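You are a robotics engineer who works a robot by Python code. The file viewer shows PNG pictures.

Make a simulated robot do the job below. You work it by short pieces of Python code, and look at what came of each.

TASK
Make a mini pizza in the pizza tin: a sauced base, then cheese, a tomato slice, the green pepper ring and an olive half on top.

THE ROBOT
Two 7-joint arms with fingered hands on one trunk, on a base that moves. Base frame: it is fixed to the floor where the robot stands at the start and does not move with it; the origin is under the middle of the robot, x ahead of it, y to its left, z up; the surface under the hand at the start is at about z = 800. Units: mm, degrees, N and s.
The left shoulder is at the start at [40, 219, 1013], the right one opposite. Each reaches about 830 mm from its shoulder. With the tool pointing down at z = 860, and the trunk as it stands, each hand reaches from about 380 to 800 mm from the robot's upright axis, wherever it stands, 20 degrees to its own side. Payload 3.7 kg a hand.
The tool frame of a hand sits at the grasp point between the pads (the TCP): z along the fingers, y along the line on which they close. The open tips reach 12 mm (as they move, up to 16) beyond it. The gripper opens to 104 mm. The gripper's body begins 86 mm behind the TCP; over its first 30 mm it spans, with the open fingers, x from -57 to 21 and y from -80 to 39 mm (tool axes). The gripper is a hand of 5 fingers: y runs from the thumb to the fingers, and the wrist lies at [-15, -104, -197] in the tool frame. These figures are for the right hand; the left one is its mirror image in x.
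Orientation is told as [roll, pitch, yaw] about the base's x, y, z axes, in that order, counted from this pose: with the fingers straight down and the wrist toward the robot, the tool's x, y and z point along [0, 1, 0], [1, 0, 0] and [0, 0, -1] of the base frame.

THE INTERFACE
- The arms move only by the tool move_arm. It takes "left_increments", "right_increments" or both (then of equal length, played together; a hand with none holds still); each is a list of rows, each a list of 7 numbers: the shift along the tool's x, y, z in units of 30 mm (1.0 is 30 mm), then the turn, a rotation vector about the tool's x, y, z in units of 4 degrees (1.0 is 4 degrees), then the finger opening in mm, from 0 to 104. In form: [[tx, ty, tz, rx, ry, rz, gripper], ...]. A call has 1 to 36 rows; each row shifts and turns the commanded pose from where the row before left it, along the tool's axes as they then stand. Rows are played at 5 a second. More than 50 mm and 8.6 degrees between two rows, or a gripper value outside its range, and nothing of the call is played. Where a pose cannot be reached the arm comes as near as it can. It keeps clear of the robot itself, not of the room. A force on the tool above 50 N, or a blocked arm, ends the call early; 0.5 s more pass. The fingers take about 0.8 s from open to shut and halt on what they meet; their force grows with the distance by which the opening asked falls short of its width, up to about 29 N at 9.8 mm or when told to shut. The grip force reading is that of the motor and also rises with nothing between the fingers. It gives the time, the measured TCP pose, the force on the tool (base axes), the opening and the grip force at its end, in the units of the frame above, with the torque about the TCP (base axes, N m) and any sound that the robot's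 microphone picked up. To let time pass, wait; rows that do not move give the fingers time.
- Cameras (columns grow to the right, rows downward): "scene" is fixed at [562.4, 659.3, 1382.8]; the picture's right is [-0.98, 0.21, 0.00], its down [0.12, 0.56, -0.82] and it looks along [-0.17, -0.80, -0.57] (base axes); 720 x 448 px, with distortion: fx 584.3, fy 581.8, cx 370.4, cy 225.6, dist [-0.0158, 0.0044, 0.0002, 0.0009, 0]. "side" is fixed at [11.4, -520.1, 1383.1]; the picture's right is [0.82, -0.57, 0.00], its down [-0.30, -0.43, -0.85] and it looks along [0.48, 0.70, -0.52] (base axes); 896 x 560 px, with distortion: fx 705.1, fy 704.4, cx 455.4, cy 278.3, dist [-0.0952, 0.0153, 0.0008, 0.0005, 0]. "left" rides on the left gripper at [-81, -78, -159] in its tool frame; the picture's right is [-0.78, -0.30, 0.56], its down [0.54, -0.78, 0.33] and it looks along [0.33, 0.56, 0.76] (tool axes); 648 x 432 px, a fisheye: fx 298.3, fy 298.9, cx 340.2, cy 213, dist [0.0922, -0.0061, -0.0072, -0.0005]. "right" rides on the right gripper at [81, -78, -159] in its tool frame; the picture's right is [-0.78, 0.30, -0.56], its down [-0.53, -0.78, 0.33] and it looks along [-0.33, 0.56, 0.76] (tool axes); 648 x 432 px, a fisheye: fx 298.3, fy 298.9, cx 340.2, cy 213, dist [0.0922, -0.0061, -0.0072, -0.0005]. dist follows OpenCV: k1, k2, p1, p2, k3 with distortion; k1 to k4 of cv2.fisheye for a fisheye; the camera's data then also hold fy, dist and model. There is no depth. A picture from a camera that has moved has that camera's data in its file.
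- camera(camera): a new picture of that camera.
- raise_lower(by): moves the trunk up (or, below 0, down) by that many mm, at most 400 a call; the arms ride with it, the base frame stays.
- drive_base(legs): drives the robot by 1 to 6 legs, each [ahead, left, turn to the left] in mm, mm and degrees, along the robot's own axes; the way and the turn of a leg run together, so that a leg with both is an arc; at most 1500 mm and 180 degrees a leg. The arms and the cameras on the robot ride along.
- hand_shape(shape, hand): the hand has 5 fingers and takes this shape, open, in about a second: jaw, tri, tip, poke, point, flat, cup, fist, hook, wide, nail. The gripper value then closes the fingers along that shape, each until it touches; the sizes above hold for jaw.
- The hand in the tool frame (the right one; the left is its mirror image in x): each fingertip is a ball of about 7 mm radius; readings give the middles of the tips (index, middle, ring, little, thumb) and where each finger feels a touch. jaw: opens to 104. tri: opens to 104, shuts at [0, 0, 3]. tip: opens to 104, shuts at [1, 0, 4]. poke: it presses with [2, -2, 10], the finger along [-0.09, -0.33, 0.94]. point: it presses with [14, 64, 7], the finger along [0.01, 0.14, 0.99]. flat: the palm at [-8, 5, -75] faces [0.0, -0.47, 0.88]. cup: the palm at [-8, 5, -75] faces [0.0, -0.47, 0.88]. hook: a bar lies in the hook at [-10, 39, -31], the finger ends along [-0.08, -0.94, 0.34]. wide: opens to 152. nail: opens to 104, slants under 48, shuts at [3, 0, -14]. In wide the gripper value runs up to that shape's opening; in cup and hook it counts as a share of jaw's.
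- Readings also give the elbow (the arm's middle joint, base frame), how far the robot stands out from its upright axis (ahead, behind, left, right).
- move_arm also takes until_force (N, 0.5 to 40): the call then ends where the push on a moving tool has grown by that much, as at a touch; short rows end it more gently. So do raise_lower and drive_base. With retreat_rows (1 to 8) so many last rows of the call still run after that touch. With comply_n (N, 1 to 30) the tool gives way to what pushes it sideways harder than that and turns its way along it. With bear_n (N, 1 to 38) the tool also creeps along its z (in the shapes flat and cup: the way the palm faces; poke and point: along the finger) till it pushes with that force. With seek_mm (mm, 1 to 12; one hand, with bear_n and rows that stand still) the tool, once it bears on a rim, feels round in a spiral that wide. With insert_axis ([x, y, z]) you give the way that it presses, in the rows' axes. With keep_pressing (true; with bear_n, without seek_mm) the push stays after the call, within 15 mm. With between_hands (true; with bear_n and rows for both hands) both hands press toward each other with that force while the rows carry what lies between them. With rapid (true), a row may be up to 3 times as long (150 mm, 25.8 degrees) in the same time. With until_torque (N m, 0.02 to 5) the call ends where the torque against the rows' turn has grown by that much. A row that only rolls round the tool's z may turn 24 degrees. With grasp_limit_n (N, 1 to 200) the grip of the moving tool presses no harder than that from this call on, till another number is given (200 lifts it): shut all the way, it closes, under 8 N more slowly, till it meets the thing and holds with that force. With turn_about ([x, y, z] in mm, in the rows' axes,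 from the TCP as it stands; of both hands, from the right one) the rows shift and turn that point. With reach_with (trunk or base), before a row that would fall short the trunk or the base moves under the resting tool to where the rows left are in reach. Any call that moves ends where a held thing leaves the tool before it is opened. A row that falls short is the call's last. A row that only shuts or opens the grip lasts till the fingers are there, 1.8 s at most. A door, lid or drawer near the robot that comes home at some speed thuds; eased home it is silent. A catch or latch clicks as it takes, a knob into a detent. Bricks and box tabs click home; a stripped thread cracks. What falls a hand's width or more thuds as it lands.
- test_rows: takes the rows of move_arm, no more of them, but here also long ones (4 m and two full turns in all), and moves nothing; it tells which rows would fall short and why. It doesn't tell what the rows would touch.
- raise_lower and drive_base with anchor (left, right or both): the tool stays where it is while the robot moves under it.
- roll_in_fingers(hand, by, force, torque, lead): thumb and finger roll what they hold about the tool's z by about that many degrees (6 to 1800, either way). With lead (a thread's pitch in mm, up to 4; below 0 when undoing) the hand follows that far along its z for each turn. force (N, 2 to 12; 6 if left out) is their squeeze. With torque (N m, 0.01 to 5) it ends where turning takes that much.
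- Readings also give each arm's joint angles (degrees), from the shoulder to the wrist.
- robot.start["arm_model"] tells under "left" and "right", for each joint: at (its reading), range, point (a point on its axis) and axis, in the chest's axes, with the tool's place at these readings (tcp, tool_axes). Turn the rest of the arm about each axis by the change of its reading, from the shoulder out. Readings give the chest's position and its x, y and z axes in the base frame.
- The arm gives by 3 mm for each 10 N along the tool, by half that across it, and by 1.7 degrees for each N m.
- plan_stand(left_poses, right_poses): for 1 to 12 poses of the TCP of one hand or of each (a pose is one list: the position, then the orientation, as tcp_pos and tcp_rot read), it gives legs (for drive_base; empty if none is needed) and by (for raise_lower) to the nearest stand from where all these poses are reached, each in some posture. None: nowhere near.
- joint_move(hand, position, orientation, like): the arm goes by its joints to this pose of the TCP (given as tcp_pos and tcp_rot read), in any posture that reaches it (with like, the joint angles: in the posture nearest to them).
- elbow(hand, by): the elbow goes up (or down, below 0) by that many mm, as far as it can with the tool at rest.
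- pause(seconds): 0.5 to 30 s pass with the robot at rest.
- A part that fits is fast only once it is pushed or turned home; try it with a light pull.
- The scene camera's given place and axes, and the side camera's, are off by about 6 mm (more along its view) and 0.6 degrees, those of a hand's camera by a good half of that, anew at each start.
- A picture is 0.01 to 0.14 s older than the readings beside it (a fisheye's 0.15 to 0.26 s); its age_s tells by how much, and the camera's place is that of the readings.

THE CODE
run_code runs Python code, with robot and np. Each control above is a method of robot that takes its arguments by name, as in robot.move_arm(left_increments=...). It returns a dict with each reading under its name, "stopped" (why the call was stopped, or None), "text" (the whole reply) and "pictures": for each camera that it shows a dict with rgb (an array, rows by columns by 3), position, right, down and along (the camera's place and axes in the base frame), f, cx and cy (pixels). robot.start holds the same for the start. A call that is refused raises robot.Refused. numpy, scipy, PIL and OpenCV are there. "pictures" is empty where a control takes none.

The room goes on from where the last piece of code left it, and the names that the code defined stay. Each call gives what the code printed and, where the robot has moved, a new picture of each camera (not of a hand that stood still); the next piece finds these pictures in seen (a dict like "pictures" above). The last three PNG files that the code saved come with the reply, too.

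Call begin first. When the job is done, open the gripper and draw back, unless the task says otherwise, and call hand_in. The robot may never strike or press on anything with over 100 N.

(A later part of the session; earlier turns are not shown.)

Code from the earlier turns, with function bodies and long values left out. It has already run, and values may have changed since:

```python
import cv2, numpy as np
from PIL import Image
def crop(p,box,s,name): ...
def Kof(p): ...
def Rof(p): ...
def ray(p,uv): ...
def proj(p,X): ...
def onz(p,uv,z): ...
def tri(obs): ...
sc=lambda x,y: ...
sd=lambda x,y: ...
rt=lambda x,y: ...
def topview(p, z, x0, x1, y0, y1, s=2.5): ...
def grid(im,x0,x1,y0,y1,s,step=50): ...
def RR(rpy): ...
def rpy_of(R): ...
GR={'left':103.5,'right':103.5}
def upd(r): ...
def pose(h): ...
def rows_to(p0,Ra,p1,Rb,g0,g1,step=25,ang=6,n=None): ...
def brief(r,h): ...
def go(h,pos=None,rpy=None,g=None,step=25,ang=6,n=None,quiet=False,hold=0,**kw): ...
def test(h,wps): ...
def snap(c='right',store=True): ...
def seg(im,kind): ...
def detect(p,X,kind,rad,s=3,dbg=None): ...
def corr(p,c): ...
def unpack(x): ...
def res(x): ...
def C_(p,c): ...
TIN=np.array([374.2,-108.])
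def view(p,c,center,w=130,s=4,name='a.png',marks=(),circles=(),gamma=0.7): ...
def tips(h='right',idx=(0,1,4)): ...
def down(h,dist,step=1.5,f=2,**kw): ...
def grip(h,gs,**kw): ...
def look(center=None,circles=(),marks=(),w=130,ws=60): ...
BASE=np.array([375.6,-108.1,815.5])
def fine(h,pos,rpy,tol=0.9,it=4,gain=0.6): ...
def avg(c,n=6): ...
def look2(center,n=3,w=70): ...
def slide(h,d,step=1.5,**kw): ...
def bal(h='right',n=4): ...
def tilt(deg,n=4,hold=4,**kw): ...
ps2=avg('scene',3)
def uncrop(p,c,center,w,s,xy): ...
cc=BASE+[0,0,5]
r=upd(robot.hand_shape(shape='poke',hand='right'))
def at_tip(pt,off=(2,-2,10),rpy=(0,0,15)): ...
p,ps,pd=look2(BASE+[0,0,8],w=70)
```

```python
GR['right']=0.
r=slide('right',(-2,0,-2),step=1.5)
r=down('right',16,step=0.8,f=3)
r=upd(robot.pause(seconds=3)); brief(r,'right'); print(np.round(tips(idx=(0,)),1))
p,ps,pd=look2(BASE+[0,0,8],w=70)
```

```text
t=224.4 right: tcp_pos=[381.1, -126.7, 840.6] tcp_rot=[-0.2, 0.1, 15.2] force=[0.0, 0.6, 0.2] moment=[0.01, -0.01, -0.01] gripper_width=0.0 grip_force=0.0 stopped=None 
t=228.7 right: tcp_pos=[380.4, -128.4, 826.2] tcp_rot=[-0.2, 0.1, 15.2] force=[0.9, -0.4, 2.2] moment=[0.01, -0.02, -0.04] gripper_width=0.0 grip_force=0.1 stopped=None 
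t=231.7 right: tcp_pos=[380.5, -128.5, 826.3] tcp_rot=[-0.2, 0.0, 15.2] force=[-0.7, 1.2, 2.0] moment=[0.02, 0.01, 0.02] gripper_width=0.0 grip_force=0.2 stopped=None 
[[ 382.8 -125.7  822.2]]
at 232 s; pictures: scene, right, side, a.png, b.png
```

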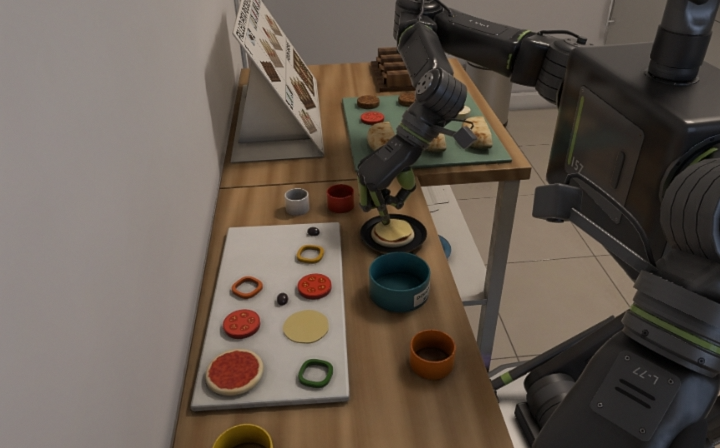

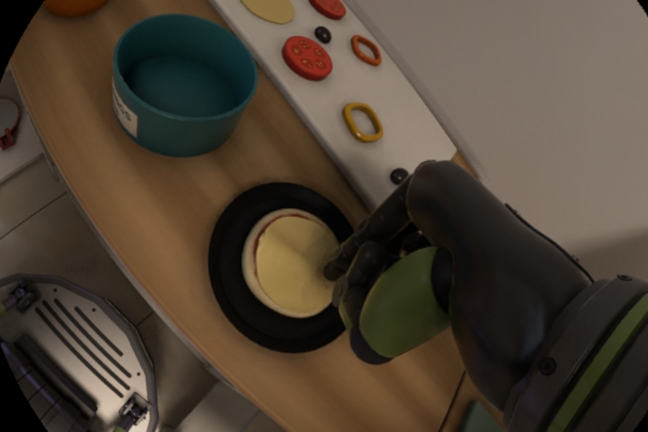

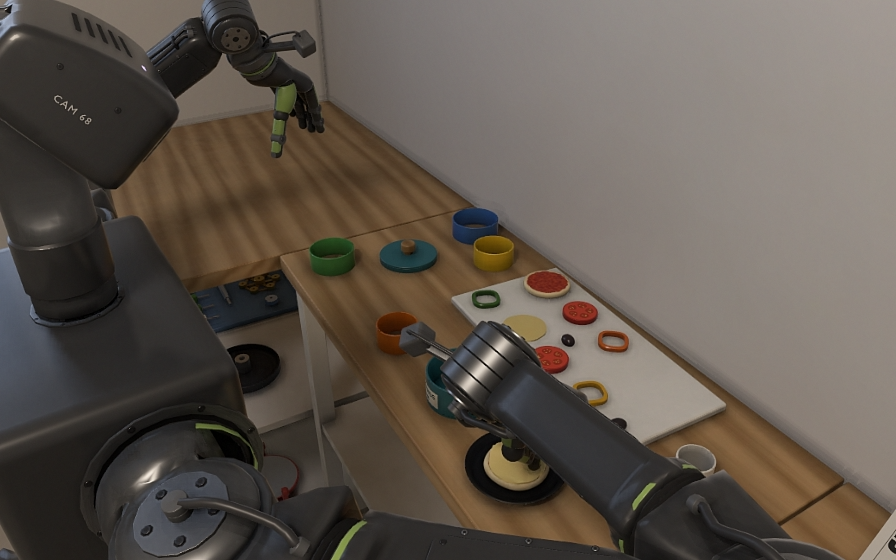

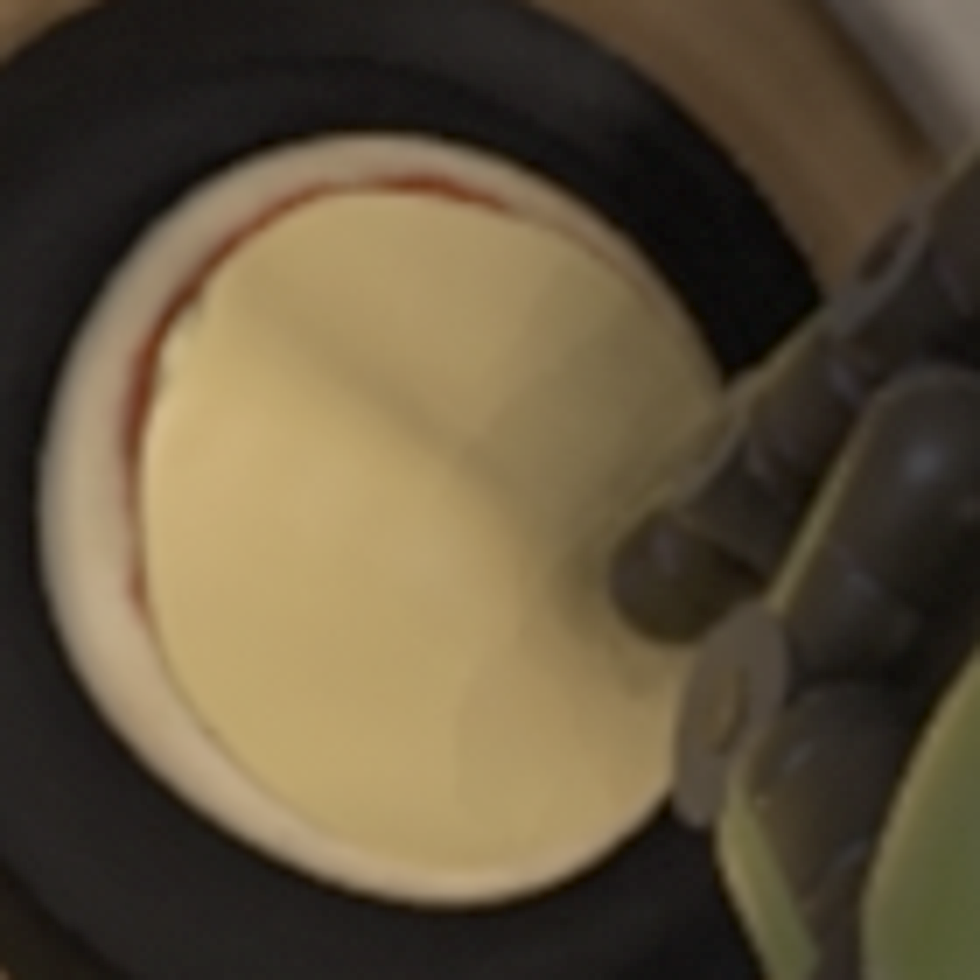

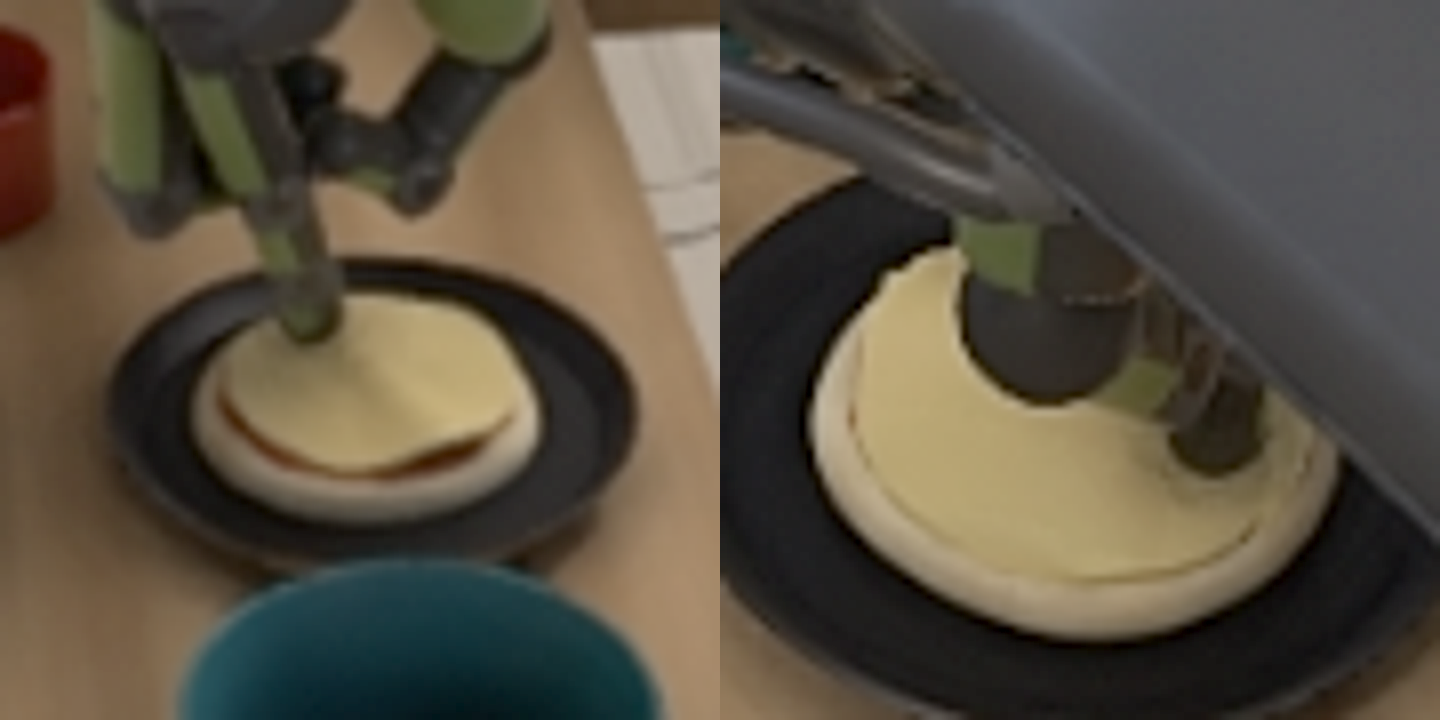

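```python
robot.pause(seconds=15)
r=down('right',-22,step=2,f=0)
p,ps,pd=look2(BASE+[0,0,8],w=70)
```

```text
t=249.7 right: tcp_pos=[381.8, -128.1, 846.1] tcp_rot=[-0.2, 0.1, 15.2] force=[0.1, 0.3, -0.8] moment=[-0.01, 0.01, 0.03] gripper_width=0.0 grip_force=0.1 stopped=None
at 250 s; pictures: scene, right, side, a.png, b.png
```

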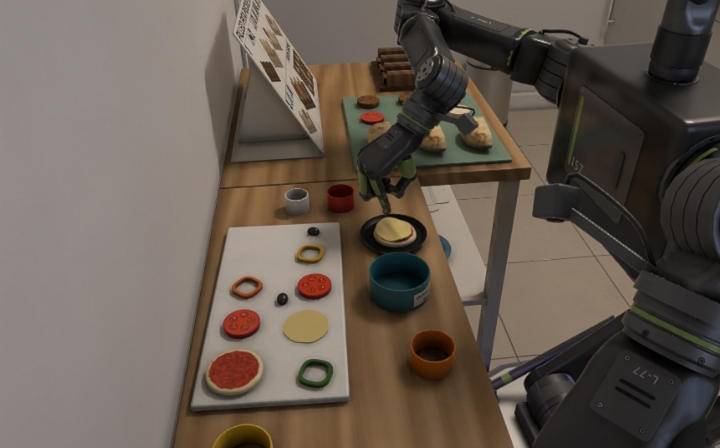

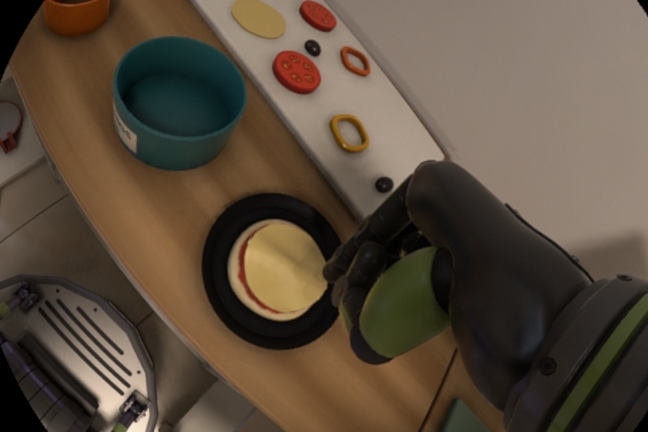

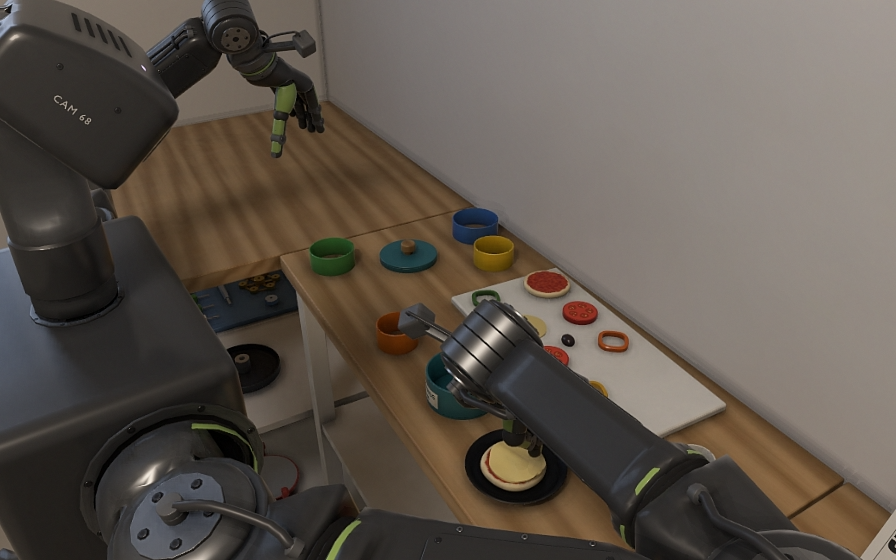

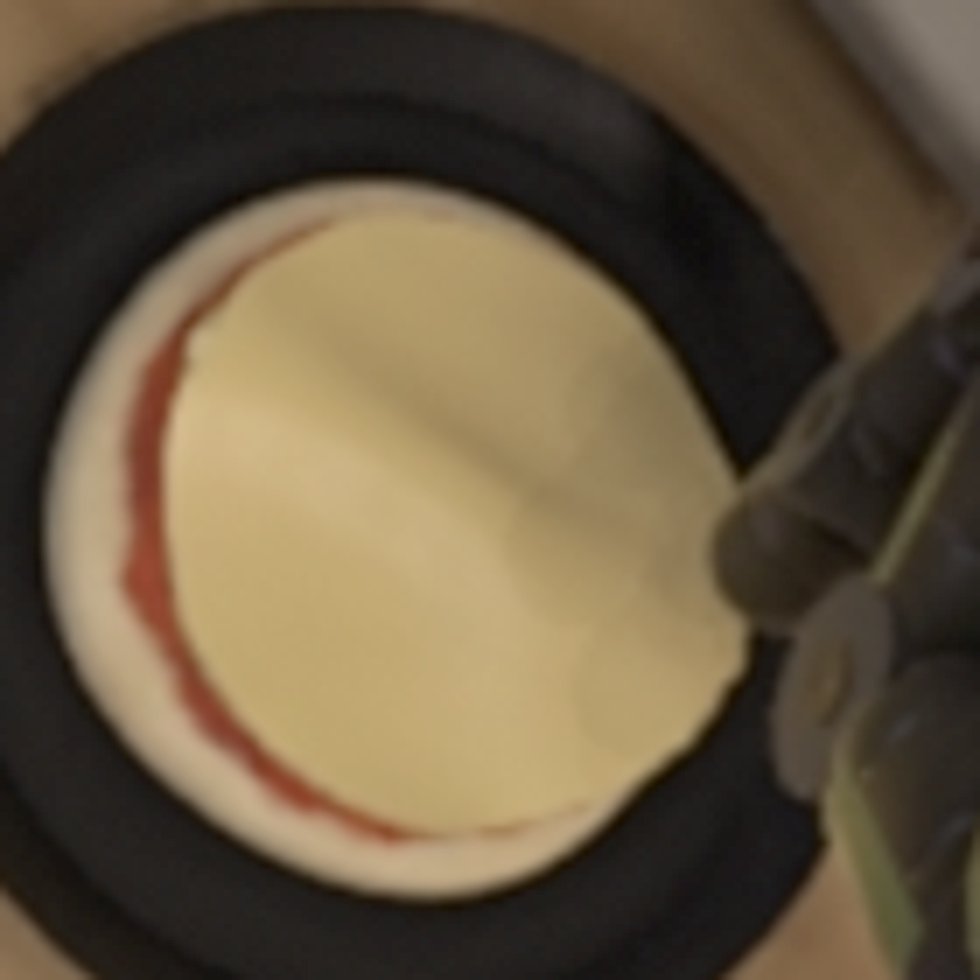

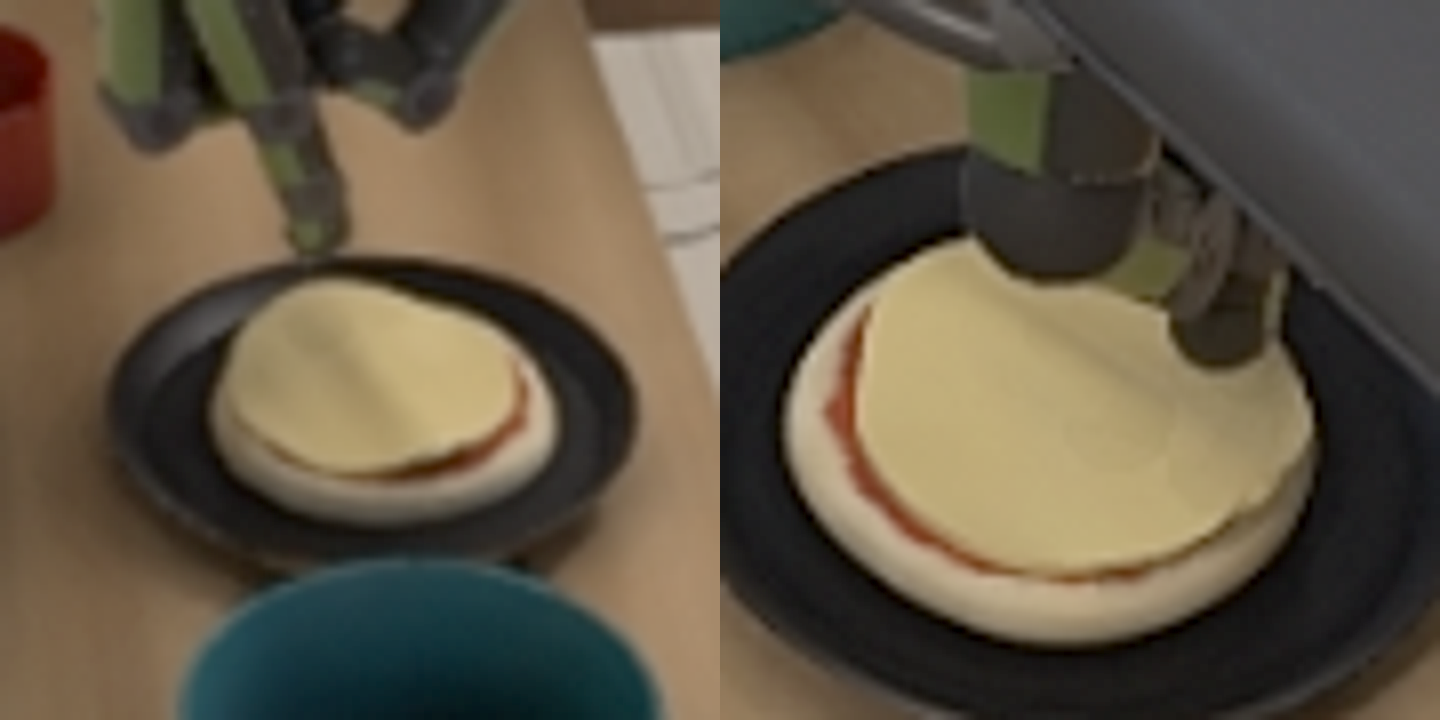

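```python
go('right',(440,-165,875),(0,0,0),step=12,hold=1)
p,ps,pd=look2(BASE+[0,0,5],w=70)
def tv(p,c,z,name='c.png',circ=()):
    im=grid(topview(C_(p,c),z,315,435,-168,-48,8),315,435,-168,-48,8,step=10)
    for (x,y),rad in circ: cv2.circle(im,(int((-48-y)*8),int((435-x)*8)),int(rad*8),(255,0,0),1)
    Image.fromarray(im).save(name)
tv(p,'right',815,circ=[(TIN,55.5)]); print(p['position'])
```

```text
t=252.1 right: tcp_pos=[440.0, -165.8, 875.6] tcp_rot=[-0.3, 0.3, -0.1] force=[-1.0, -0.2, 0.0] moment=[-0.02, -0.01, 0.02] gripper_width=0.0 grip_force=0.1 stopped=None 
[ 361.6  -85.  1032.1]
at 253 s; pictures: scene, right, side, a.png, b.png, c.png
```

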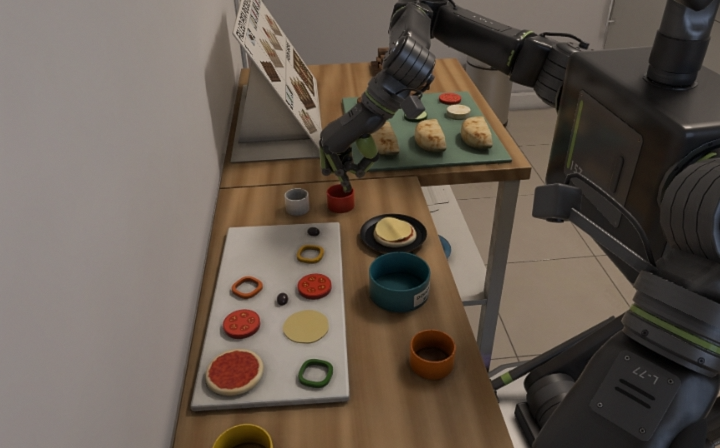

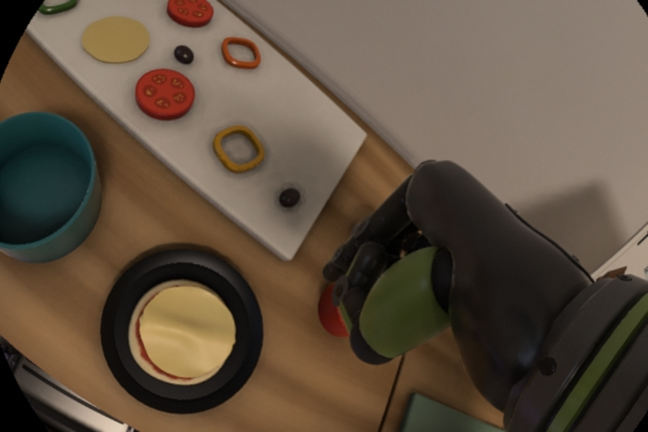

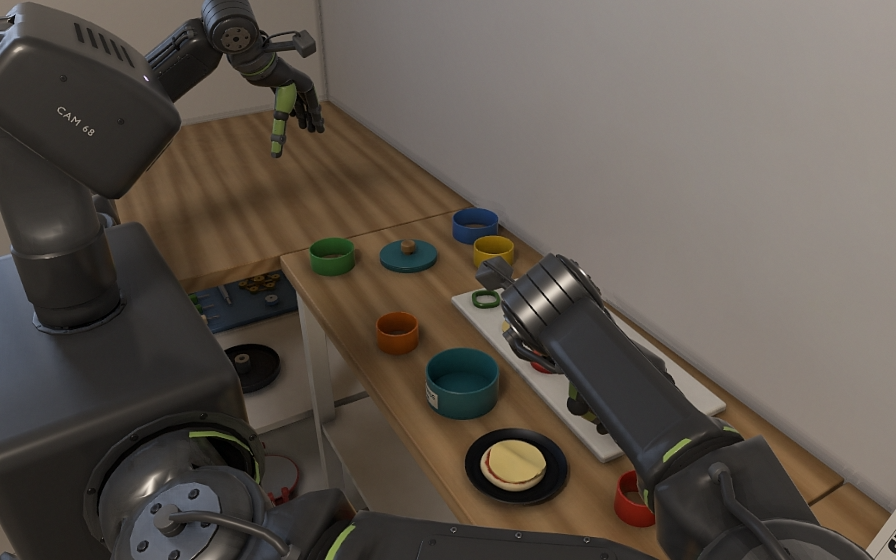

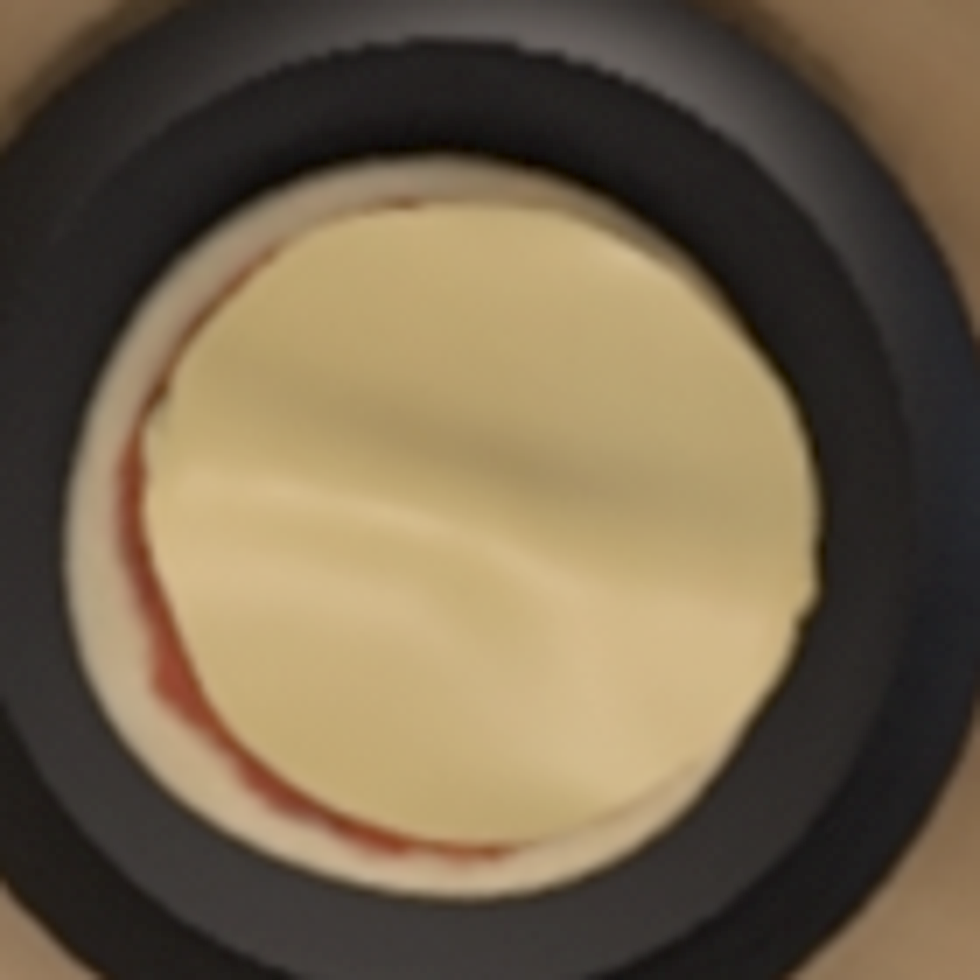

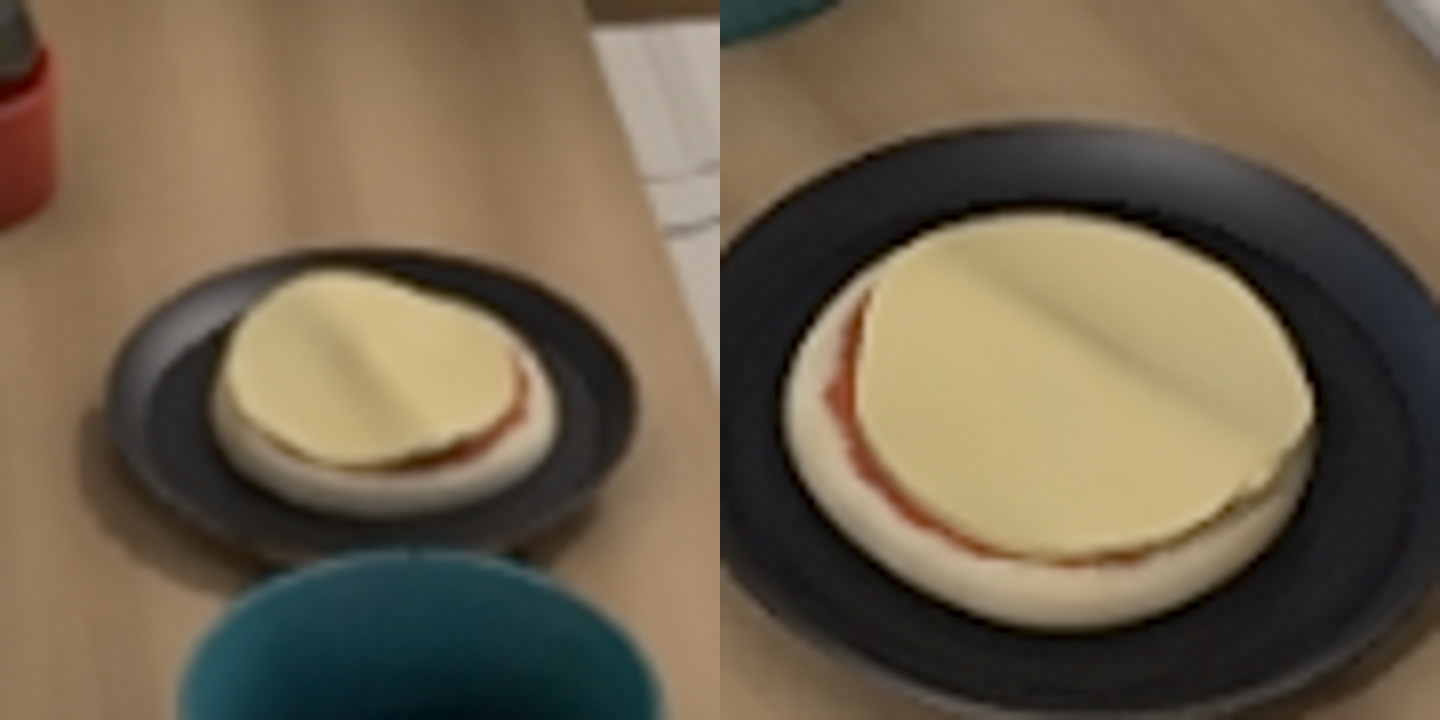

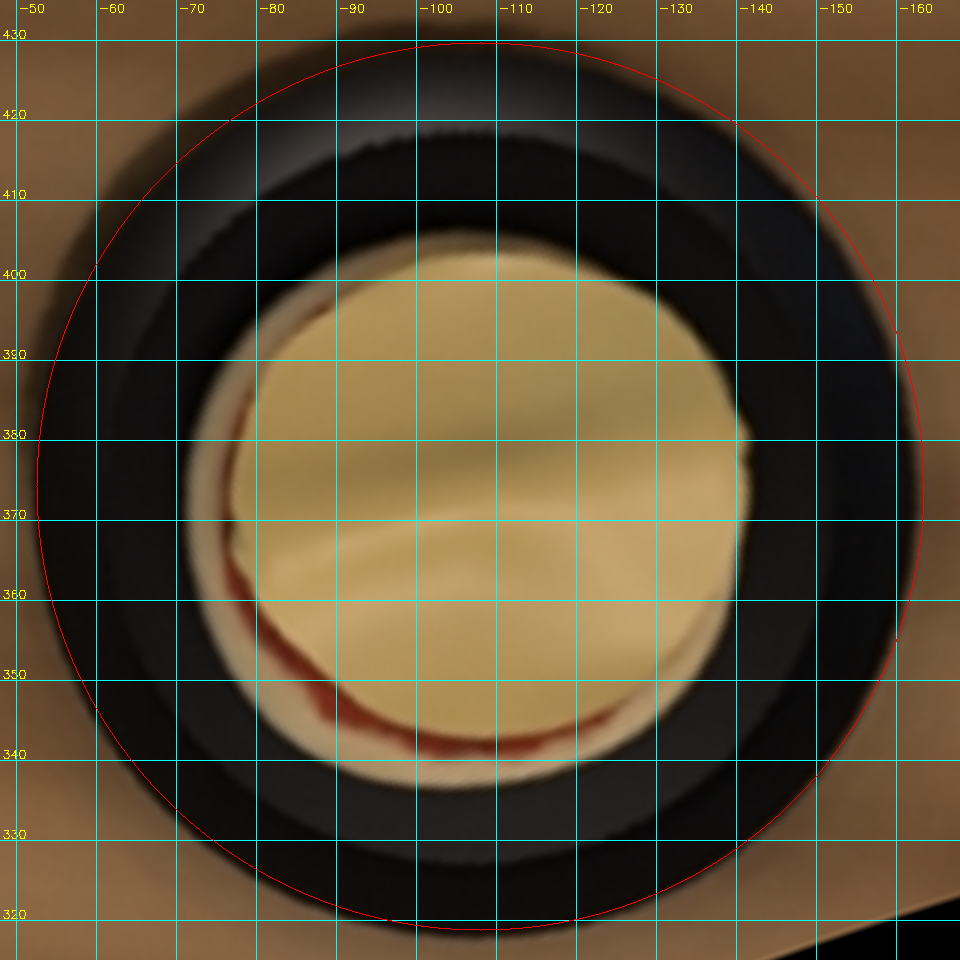

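```python
off=(1.6,2.0,11)
go('right',at_tip((375,-100,850),off),(0,0,15),step=12,hold=1)
for pt in [(369,-90),(374,-108)]:
    go('right',at_tip((*pt,830),off),(0,0,15),step=4,hold=1,quiet=True)
    fine('right',at_tip((*pt,829),off),(0,0,15),it=2,tol=1.2)
    r=down('right',16,step=1,f=2.5); print(np.round(tips(idx=(0,)),1))
    robot.pause(seconds=1)
    r=down('right',-14,step=2,f=0)
go('right',(440,-165,875),(0,0,0),step=12,hold=1)
p,ps,pd=look2(BASE+[0,0,5],w=70); tv(p,'right',815,circ=[(TIN,55.5)])
```

```text
t=254.7 right: tcp_pos=[373.9, -100.1, 860.2] tcp_rot=[0.2, -0.2, 14.9] force=[0.0, -0.3, 0.0] moment=[0.0, 0.02, 0.02] gripper_width=0.0 grip_force=0.1 stopped=None 
fine [366.7, -92.7, 840.5] [-0.2, 0.0, 14.9]
t=260.8 right: tcp_pos=[366.6, -91.4, 826.3] tcp_rot=[-0.2, 0.0, 14.9] force=[0.0, -0.7, 2.1] moment=[0.02, 0.01, 0.02] gripper_width=0.0 grip_force=0.0 stopped=None 
[[365.8 -88.2 823.2]]
t=263.9 right: tcp_pos=[366.8, -91.5, 838.7] tcp_rot=[-0.2, 0.0, 14.9] force=[-0.2, 0.1, -0.5] moment=[0.03, -0.04, 0.02] gripper_width=0.0 grip_force=0.0 stopped=None 
fine [372.3, -108.6, 840.6] [0.2, 0.0, 14.9]
t=270.6 right: tcp_pos=[372.6, -109.0, 825.5] tcp_rot=[0.2, 0.0, 15.0] force=[0.6, 0.1, 0.2] moment=[0.03, 0.01, -0.04] gripper_width=0.0 grip_force=0.1 stopped=stopped in row 16 (right hand): the force on the tool changed by as much as was asked; the commanded pose now lies on the row's line, as far along as the tool got 
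[[ 371.6 -106.   822.8]]
t=273.3 right: tcp_pos=[370.1, -108.7, 838.7] tcp_rot=[0.2, 0.0, 14.9] force=[0.1, -0.5, 0.1] moment=[0.0, 0.02, -0.02] gripper_width=0.0 grip_force=0.2 stopped=None 
t=275.5 right: tcp_pos=[441.2, -166.8, 876.0] tcp_rot=[-0.2, 0.2, -0.1] force=[0.4, -0.3, 0.6] moment=[-0.04, 0.0, 0.0] gripper_width=0.0 grip_force=0.1 stopped=None
at 276 s; pictures: scene, side, a.png, b.png, c.png
```

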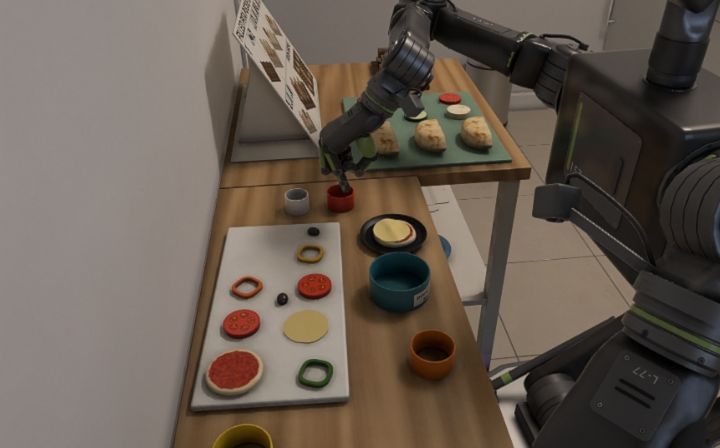

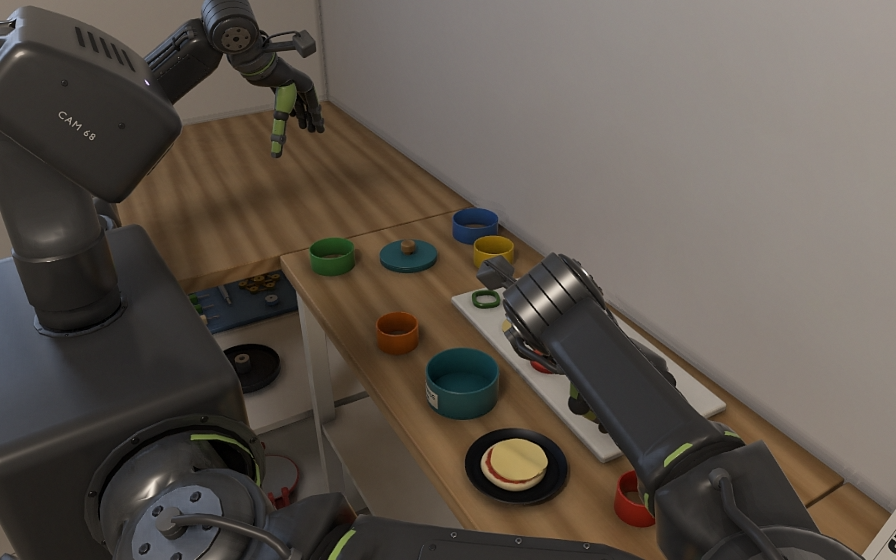

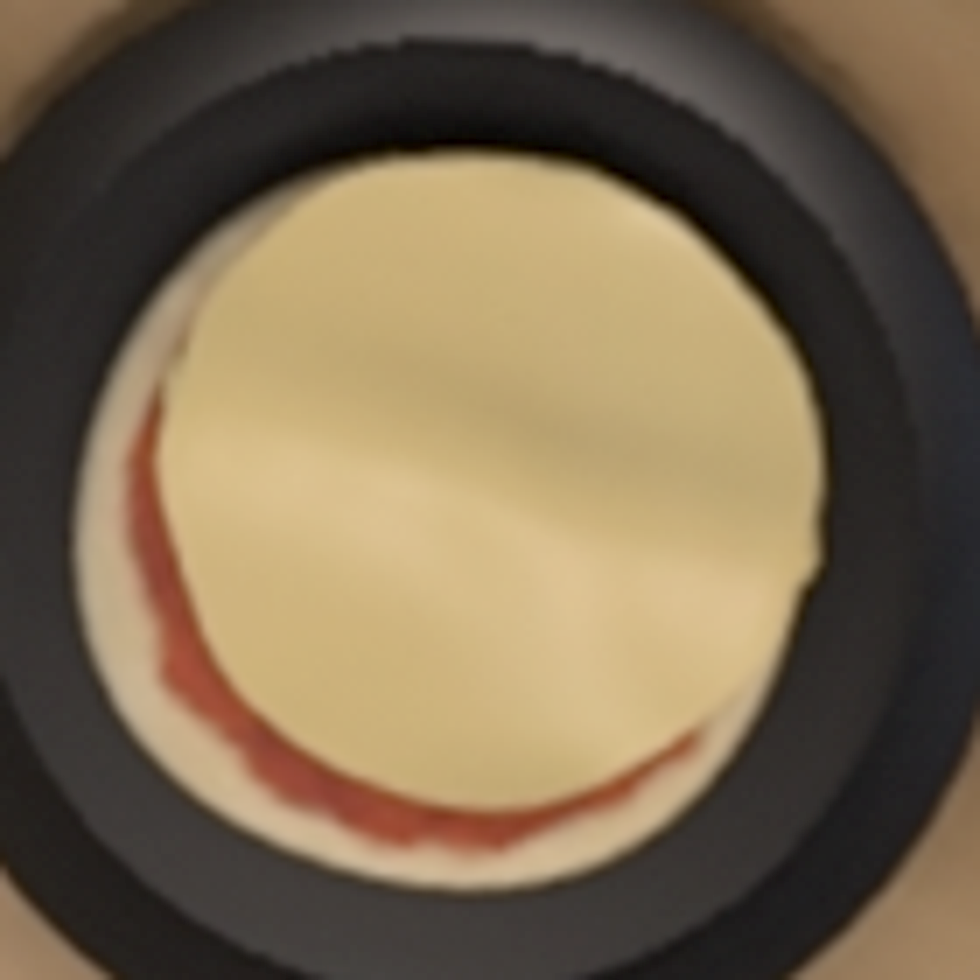

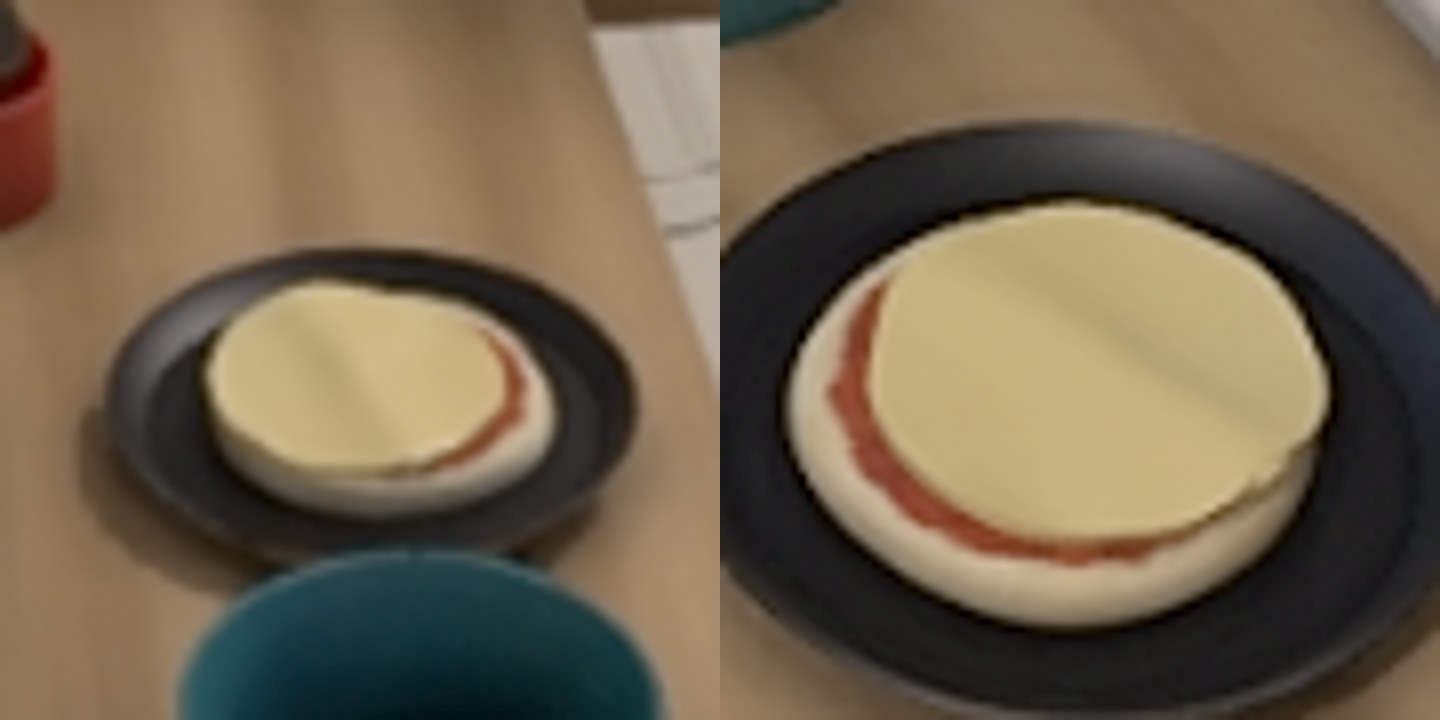

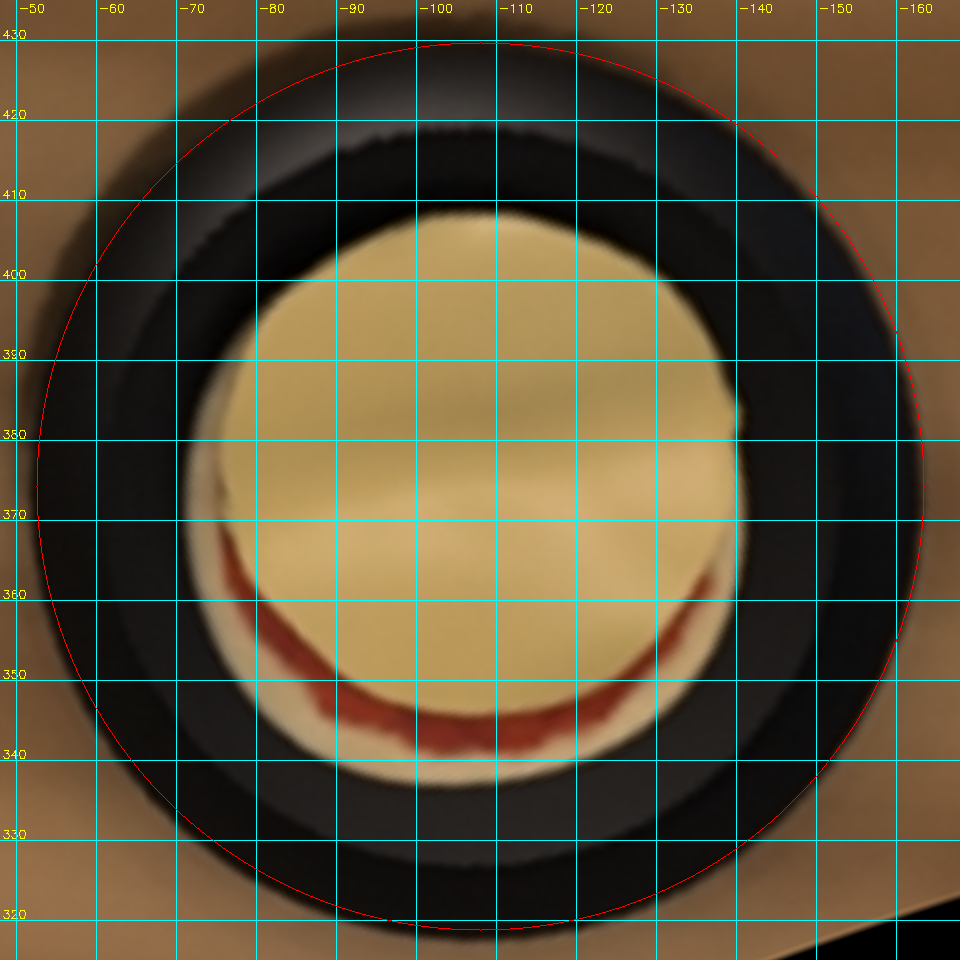

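```python
go('right',at_tip((380,-108,850),off),(0,0,15),step=12,hold=1,quiet=True)
go('right',at_tip((378,-108,826),off),(0,0,15),step=4,hold=1,quiet=True)
fine('right',at_tip((378,-108,824),off),(0,0,15),it=3,tol=1.0)
dz=pose('right')[0][2]-827.0
r=down('right',dz,step=1,f=0); print(np.round(tips(idx=(0,)),1))
p,ps,pd=look2(BASE+[0,0,5],w=70)
```

```text
fine [375.9, -109.3, 834.1] [0.0, -0.1, 15.0]
t=282.3 right: tcp_pos=[378.0, -110.1, 826.6] tcp_rot=[0.0, -0.1, 15.0] force=[1.1, -0.4, 1.0] moment=[-0.01, 0.01, -0.02] gripper_width=0.0 grip_force=0.1 stopped=None 
[[ 378.4 -106.8  823.7]]
at 283 s; pictures: scene, right, side, a.png, b.png
```

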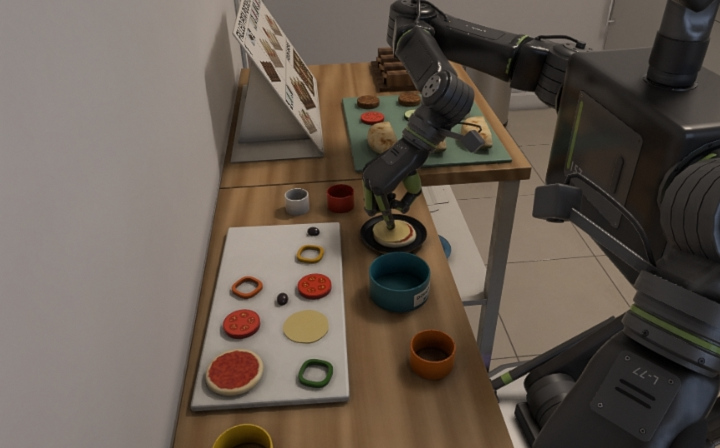

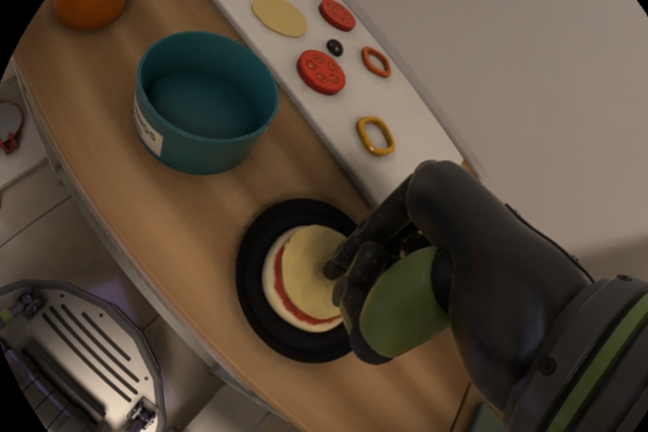

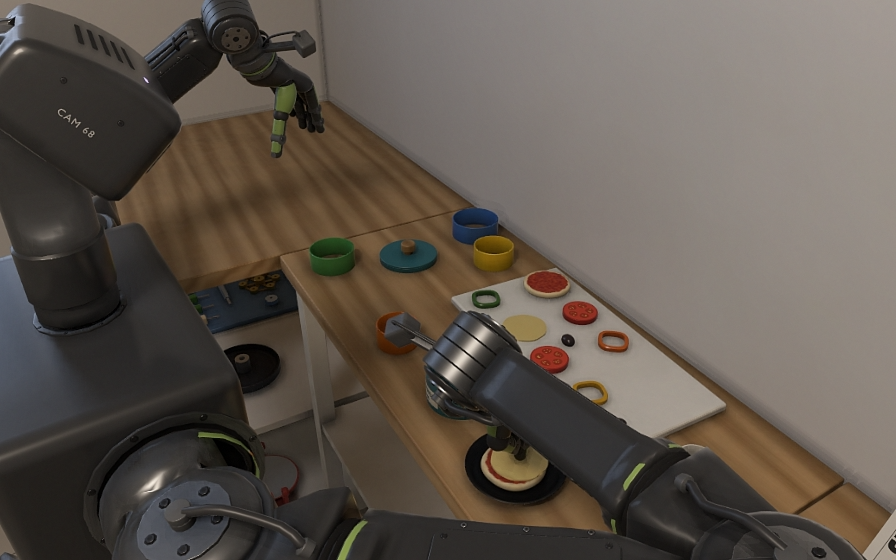

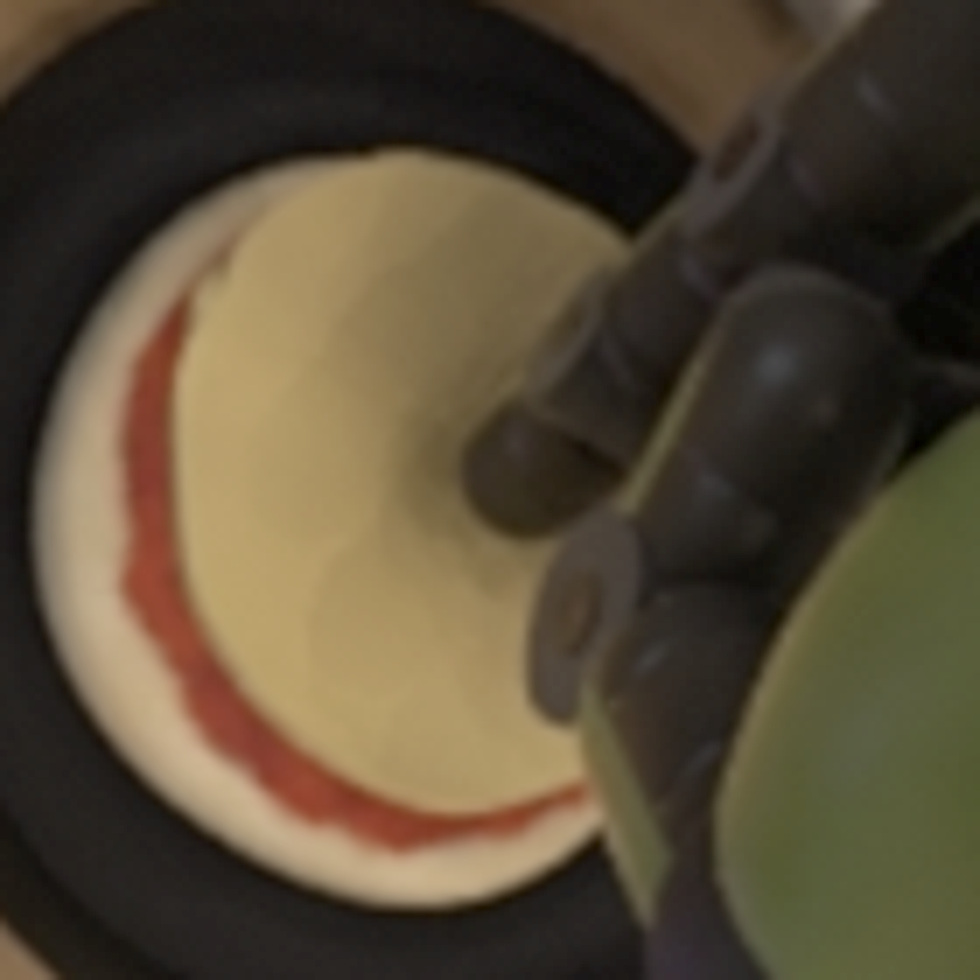

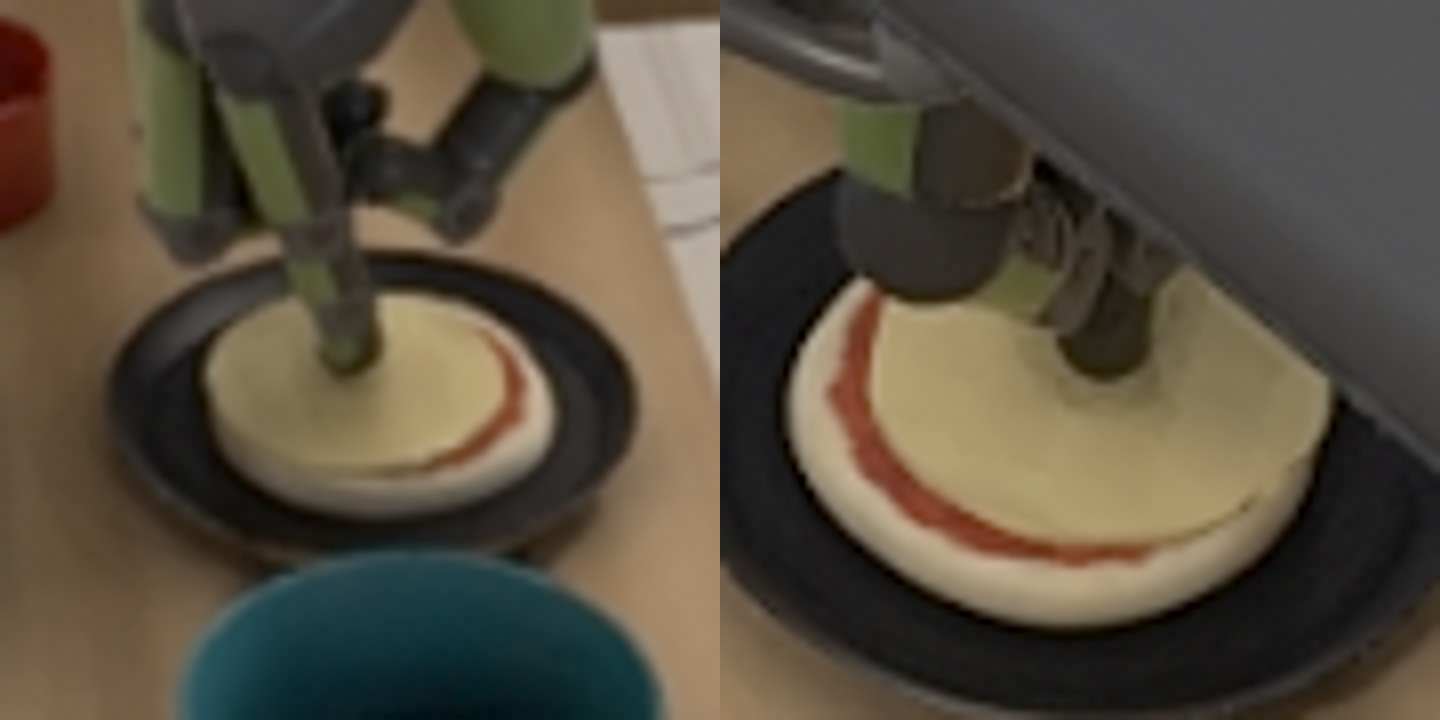

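```python
r=slide('right',(-4.5,1.5,0.3),step=0.7)
r=down('right',-14,step=1.5,f=0)
go('right',(440,-165,875),(0,0,0),step=12,hold=1)
p,ps,pd=look2(BASE+[0,0,5],w=70); tv(p,'right',815,circ=[(TIN,55.5)])
```

```text
t=284.4 right: tcp_pos=[372.5, -107.7, 827.0] tcp_rot=[0.0, -0.1, 15.0] force=[0.7, -0.2, 0.5] moment=[0.04, -0.01, 0.0] gripper_width=0.0 grip_force=0.0 stopped=None 
t=286.7 right: tcp_pos=[372.7, -108.0, 841.2] tcp_rot=[0.1, -0.1, 15.0] force=[-0.2, -0.3, -0.4] moment=[-0.01, -0.02, 0.01] gripper_width=0.0 grip_force=0.0 stopped=None 
t=289.0 right: tcp_pos=[437.8, -163.2, 874.6] tcp_rot=[0.1, -0.2, 0.1] force=[0.4, -0.7, 0.3] moment=[-0.02, -0.02, 0.01] gripper_width=0.0 grip_force=0.0 stopped=None
at 289 s; pictures: scene, right, side, a.png, b.png, c.png
```

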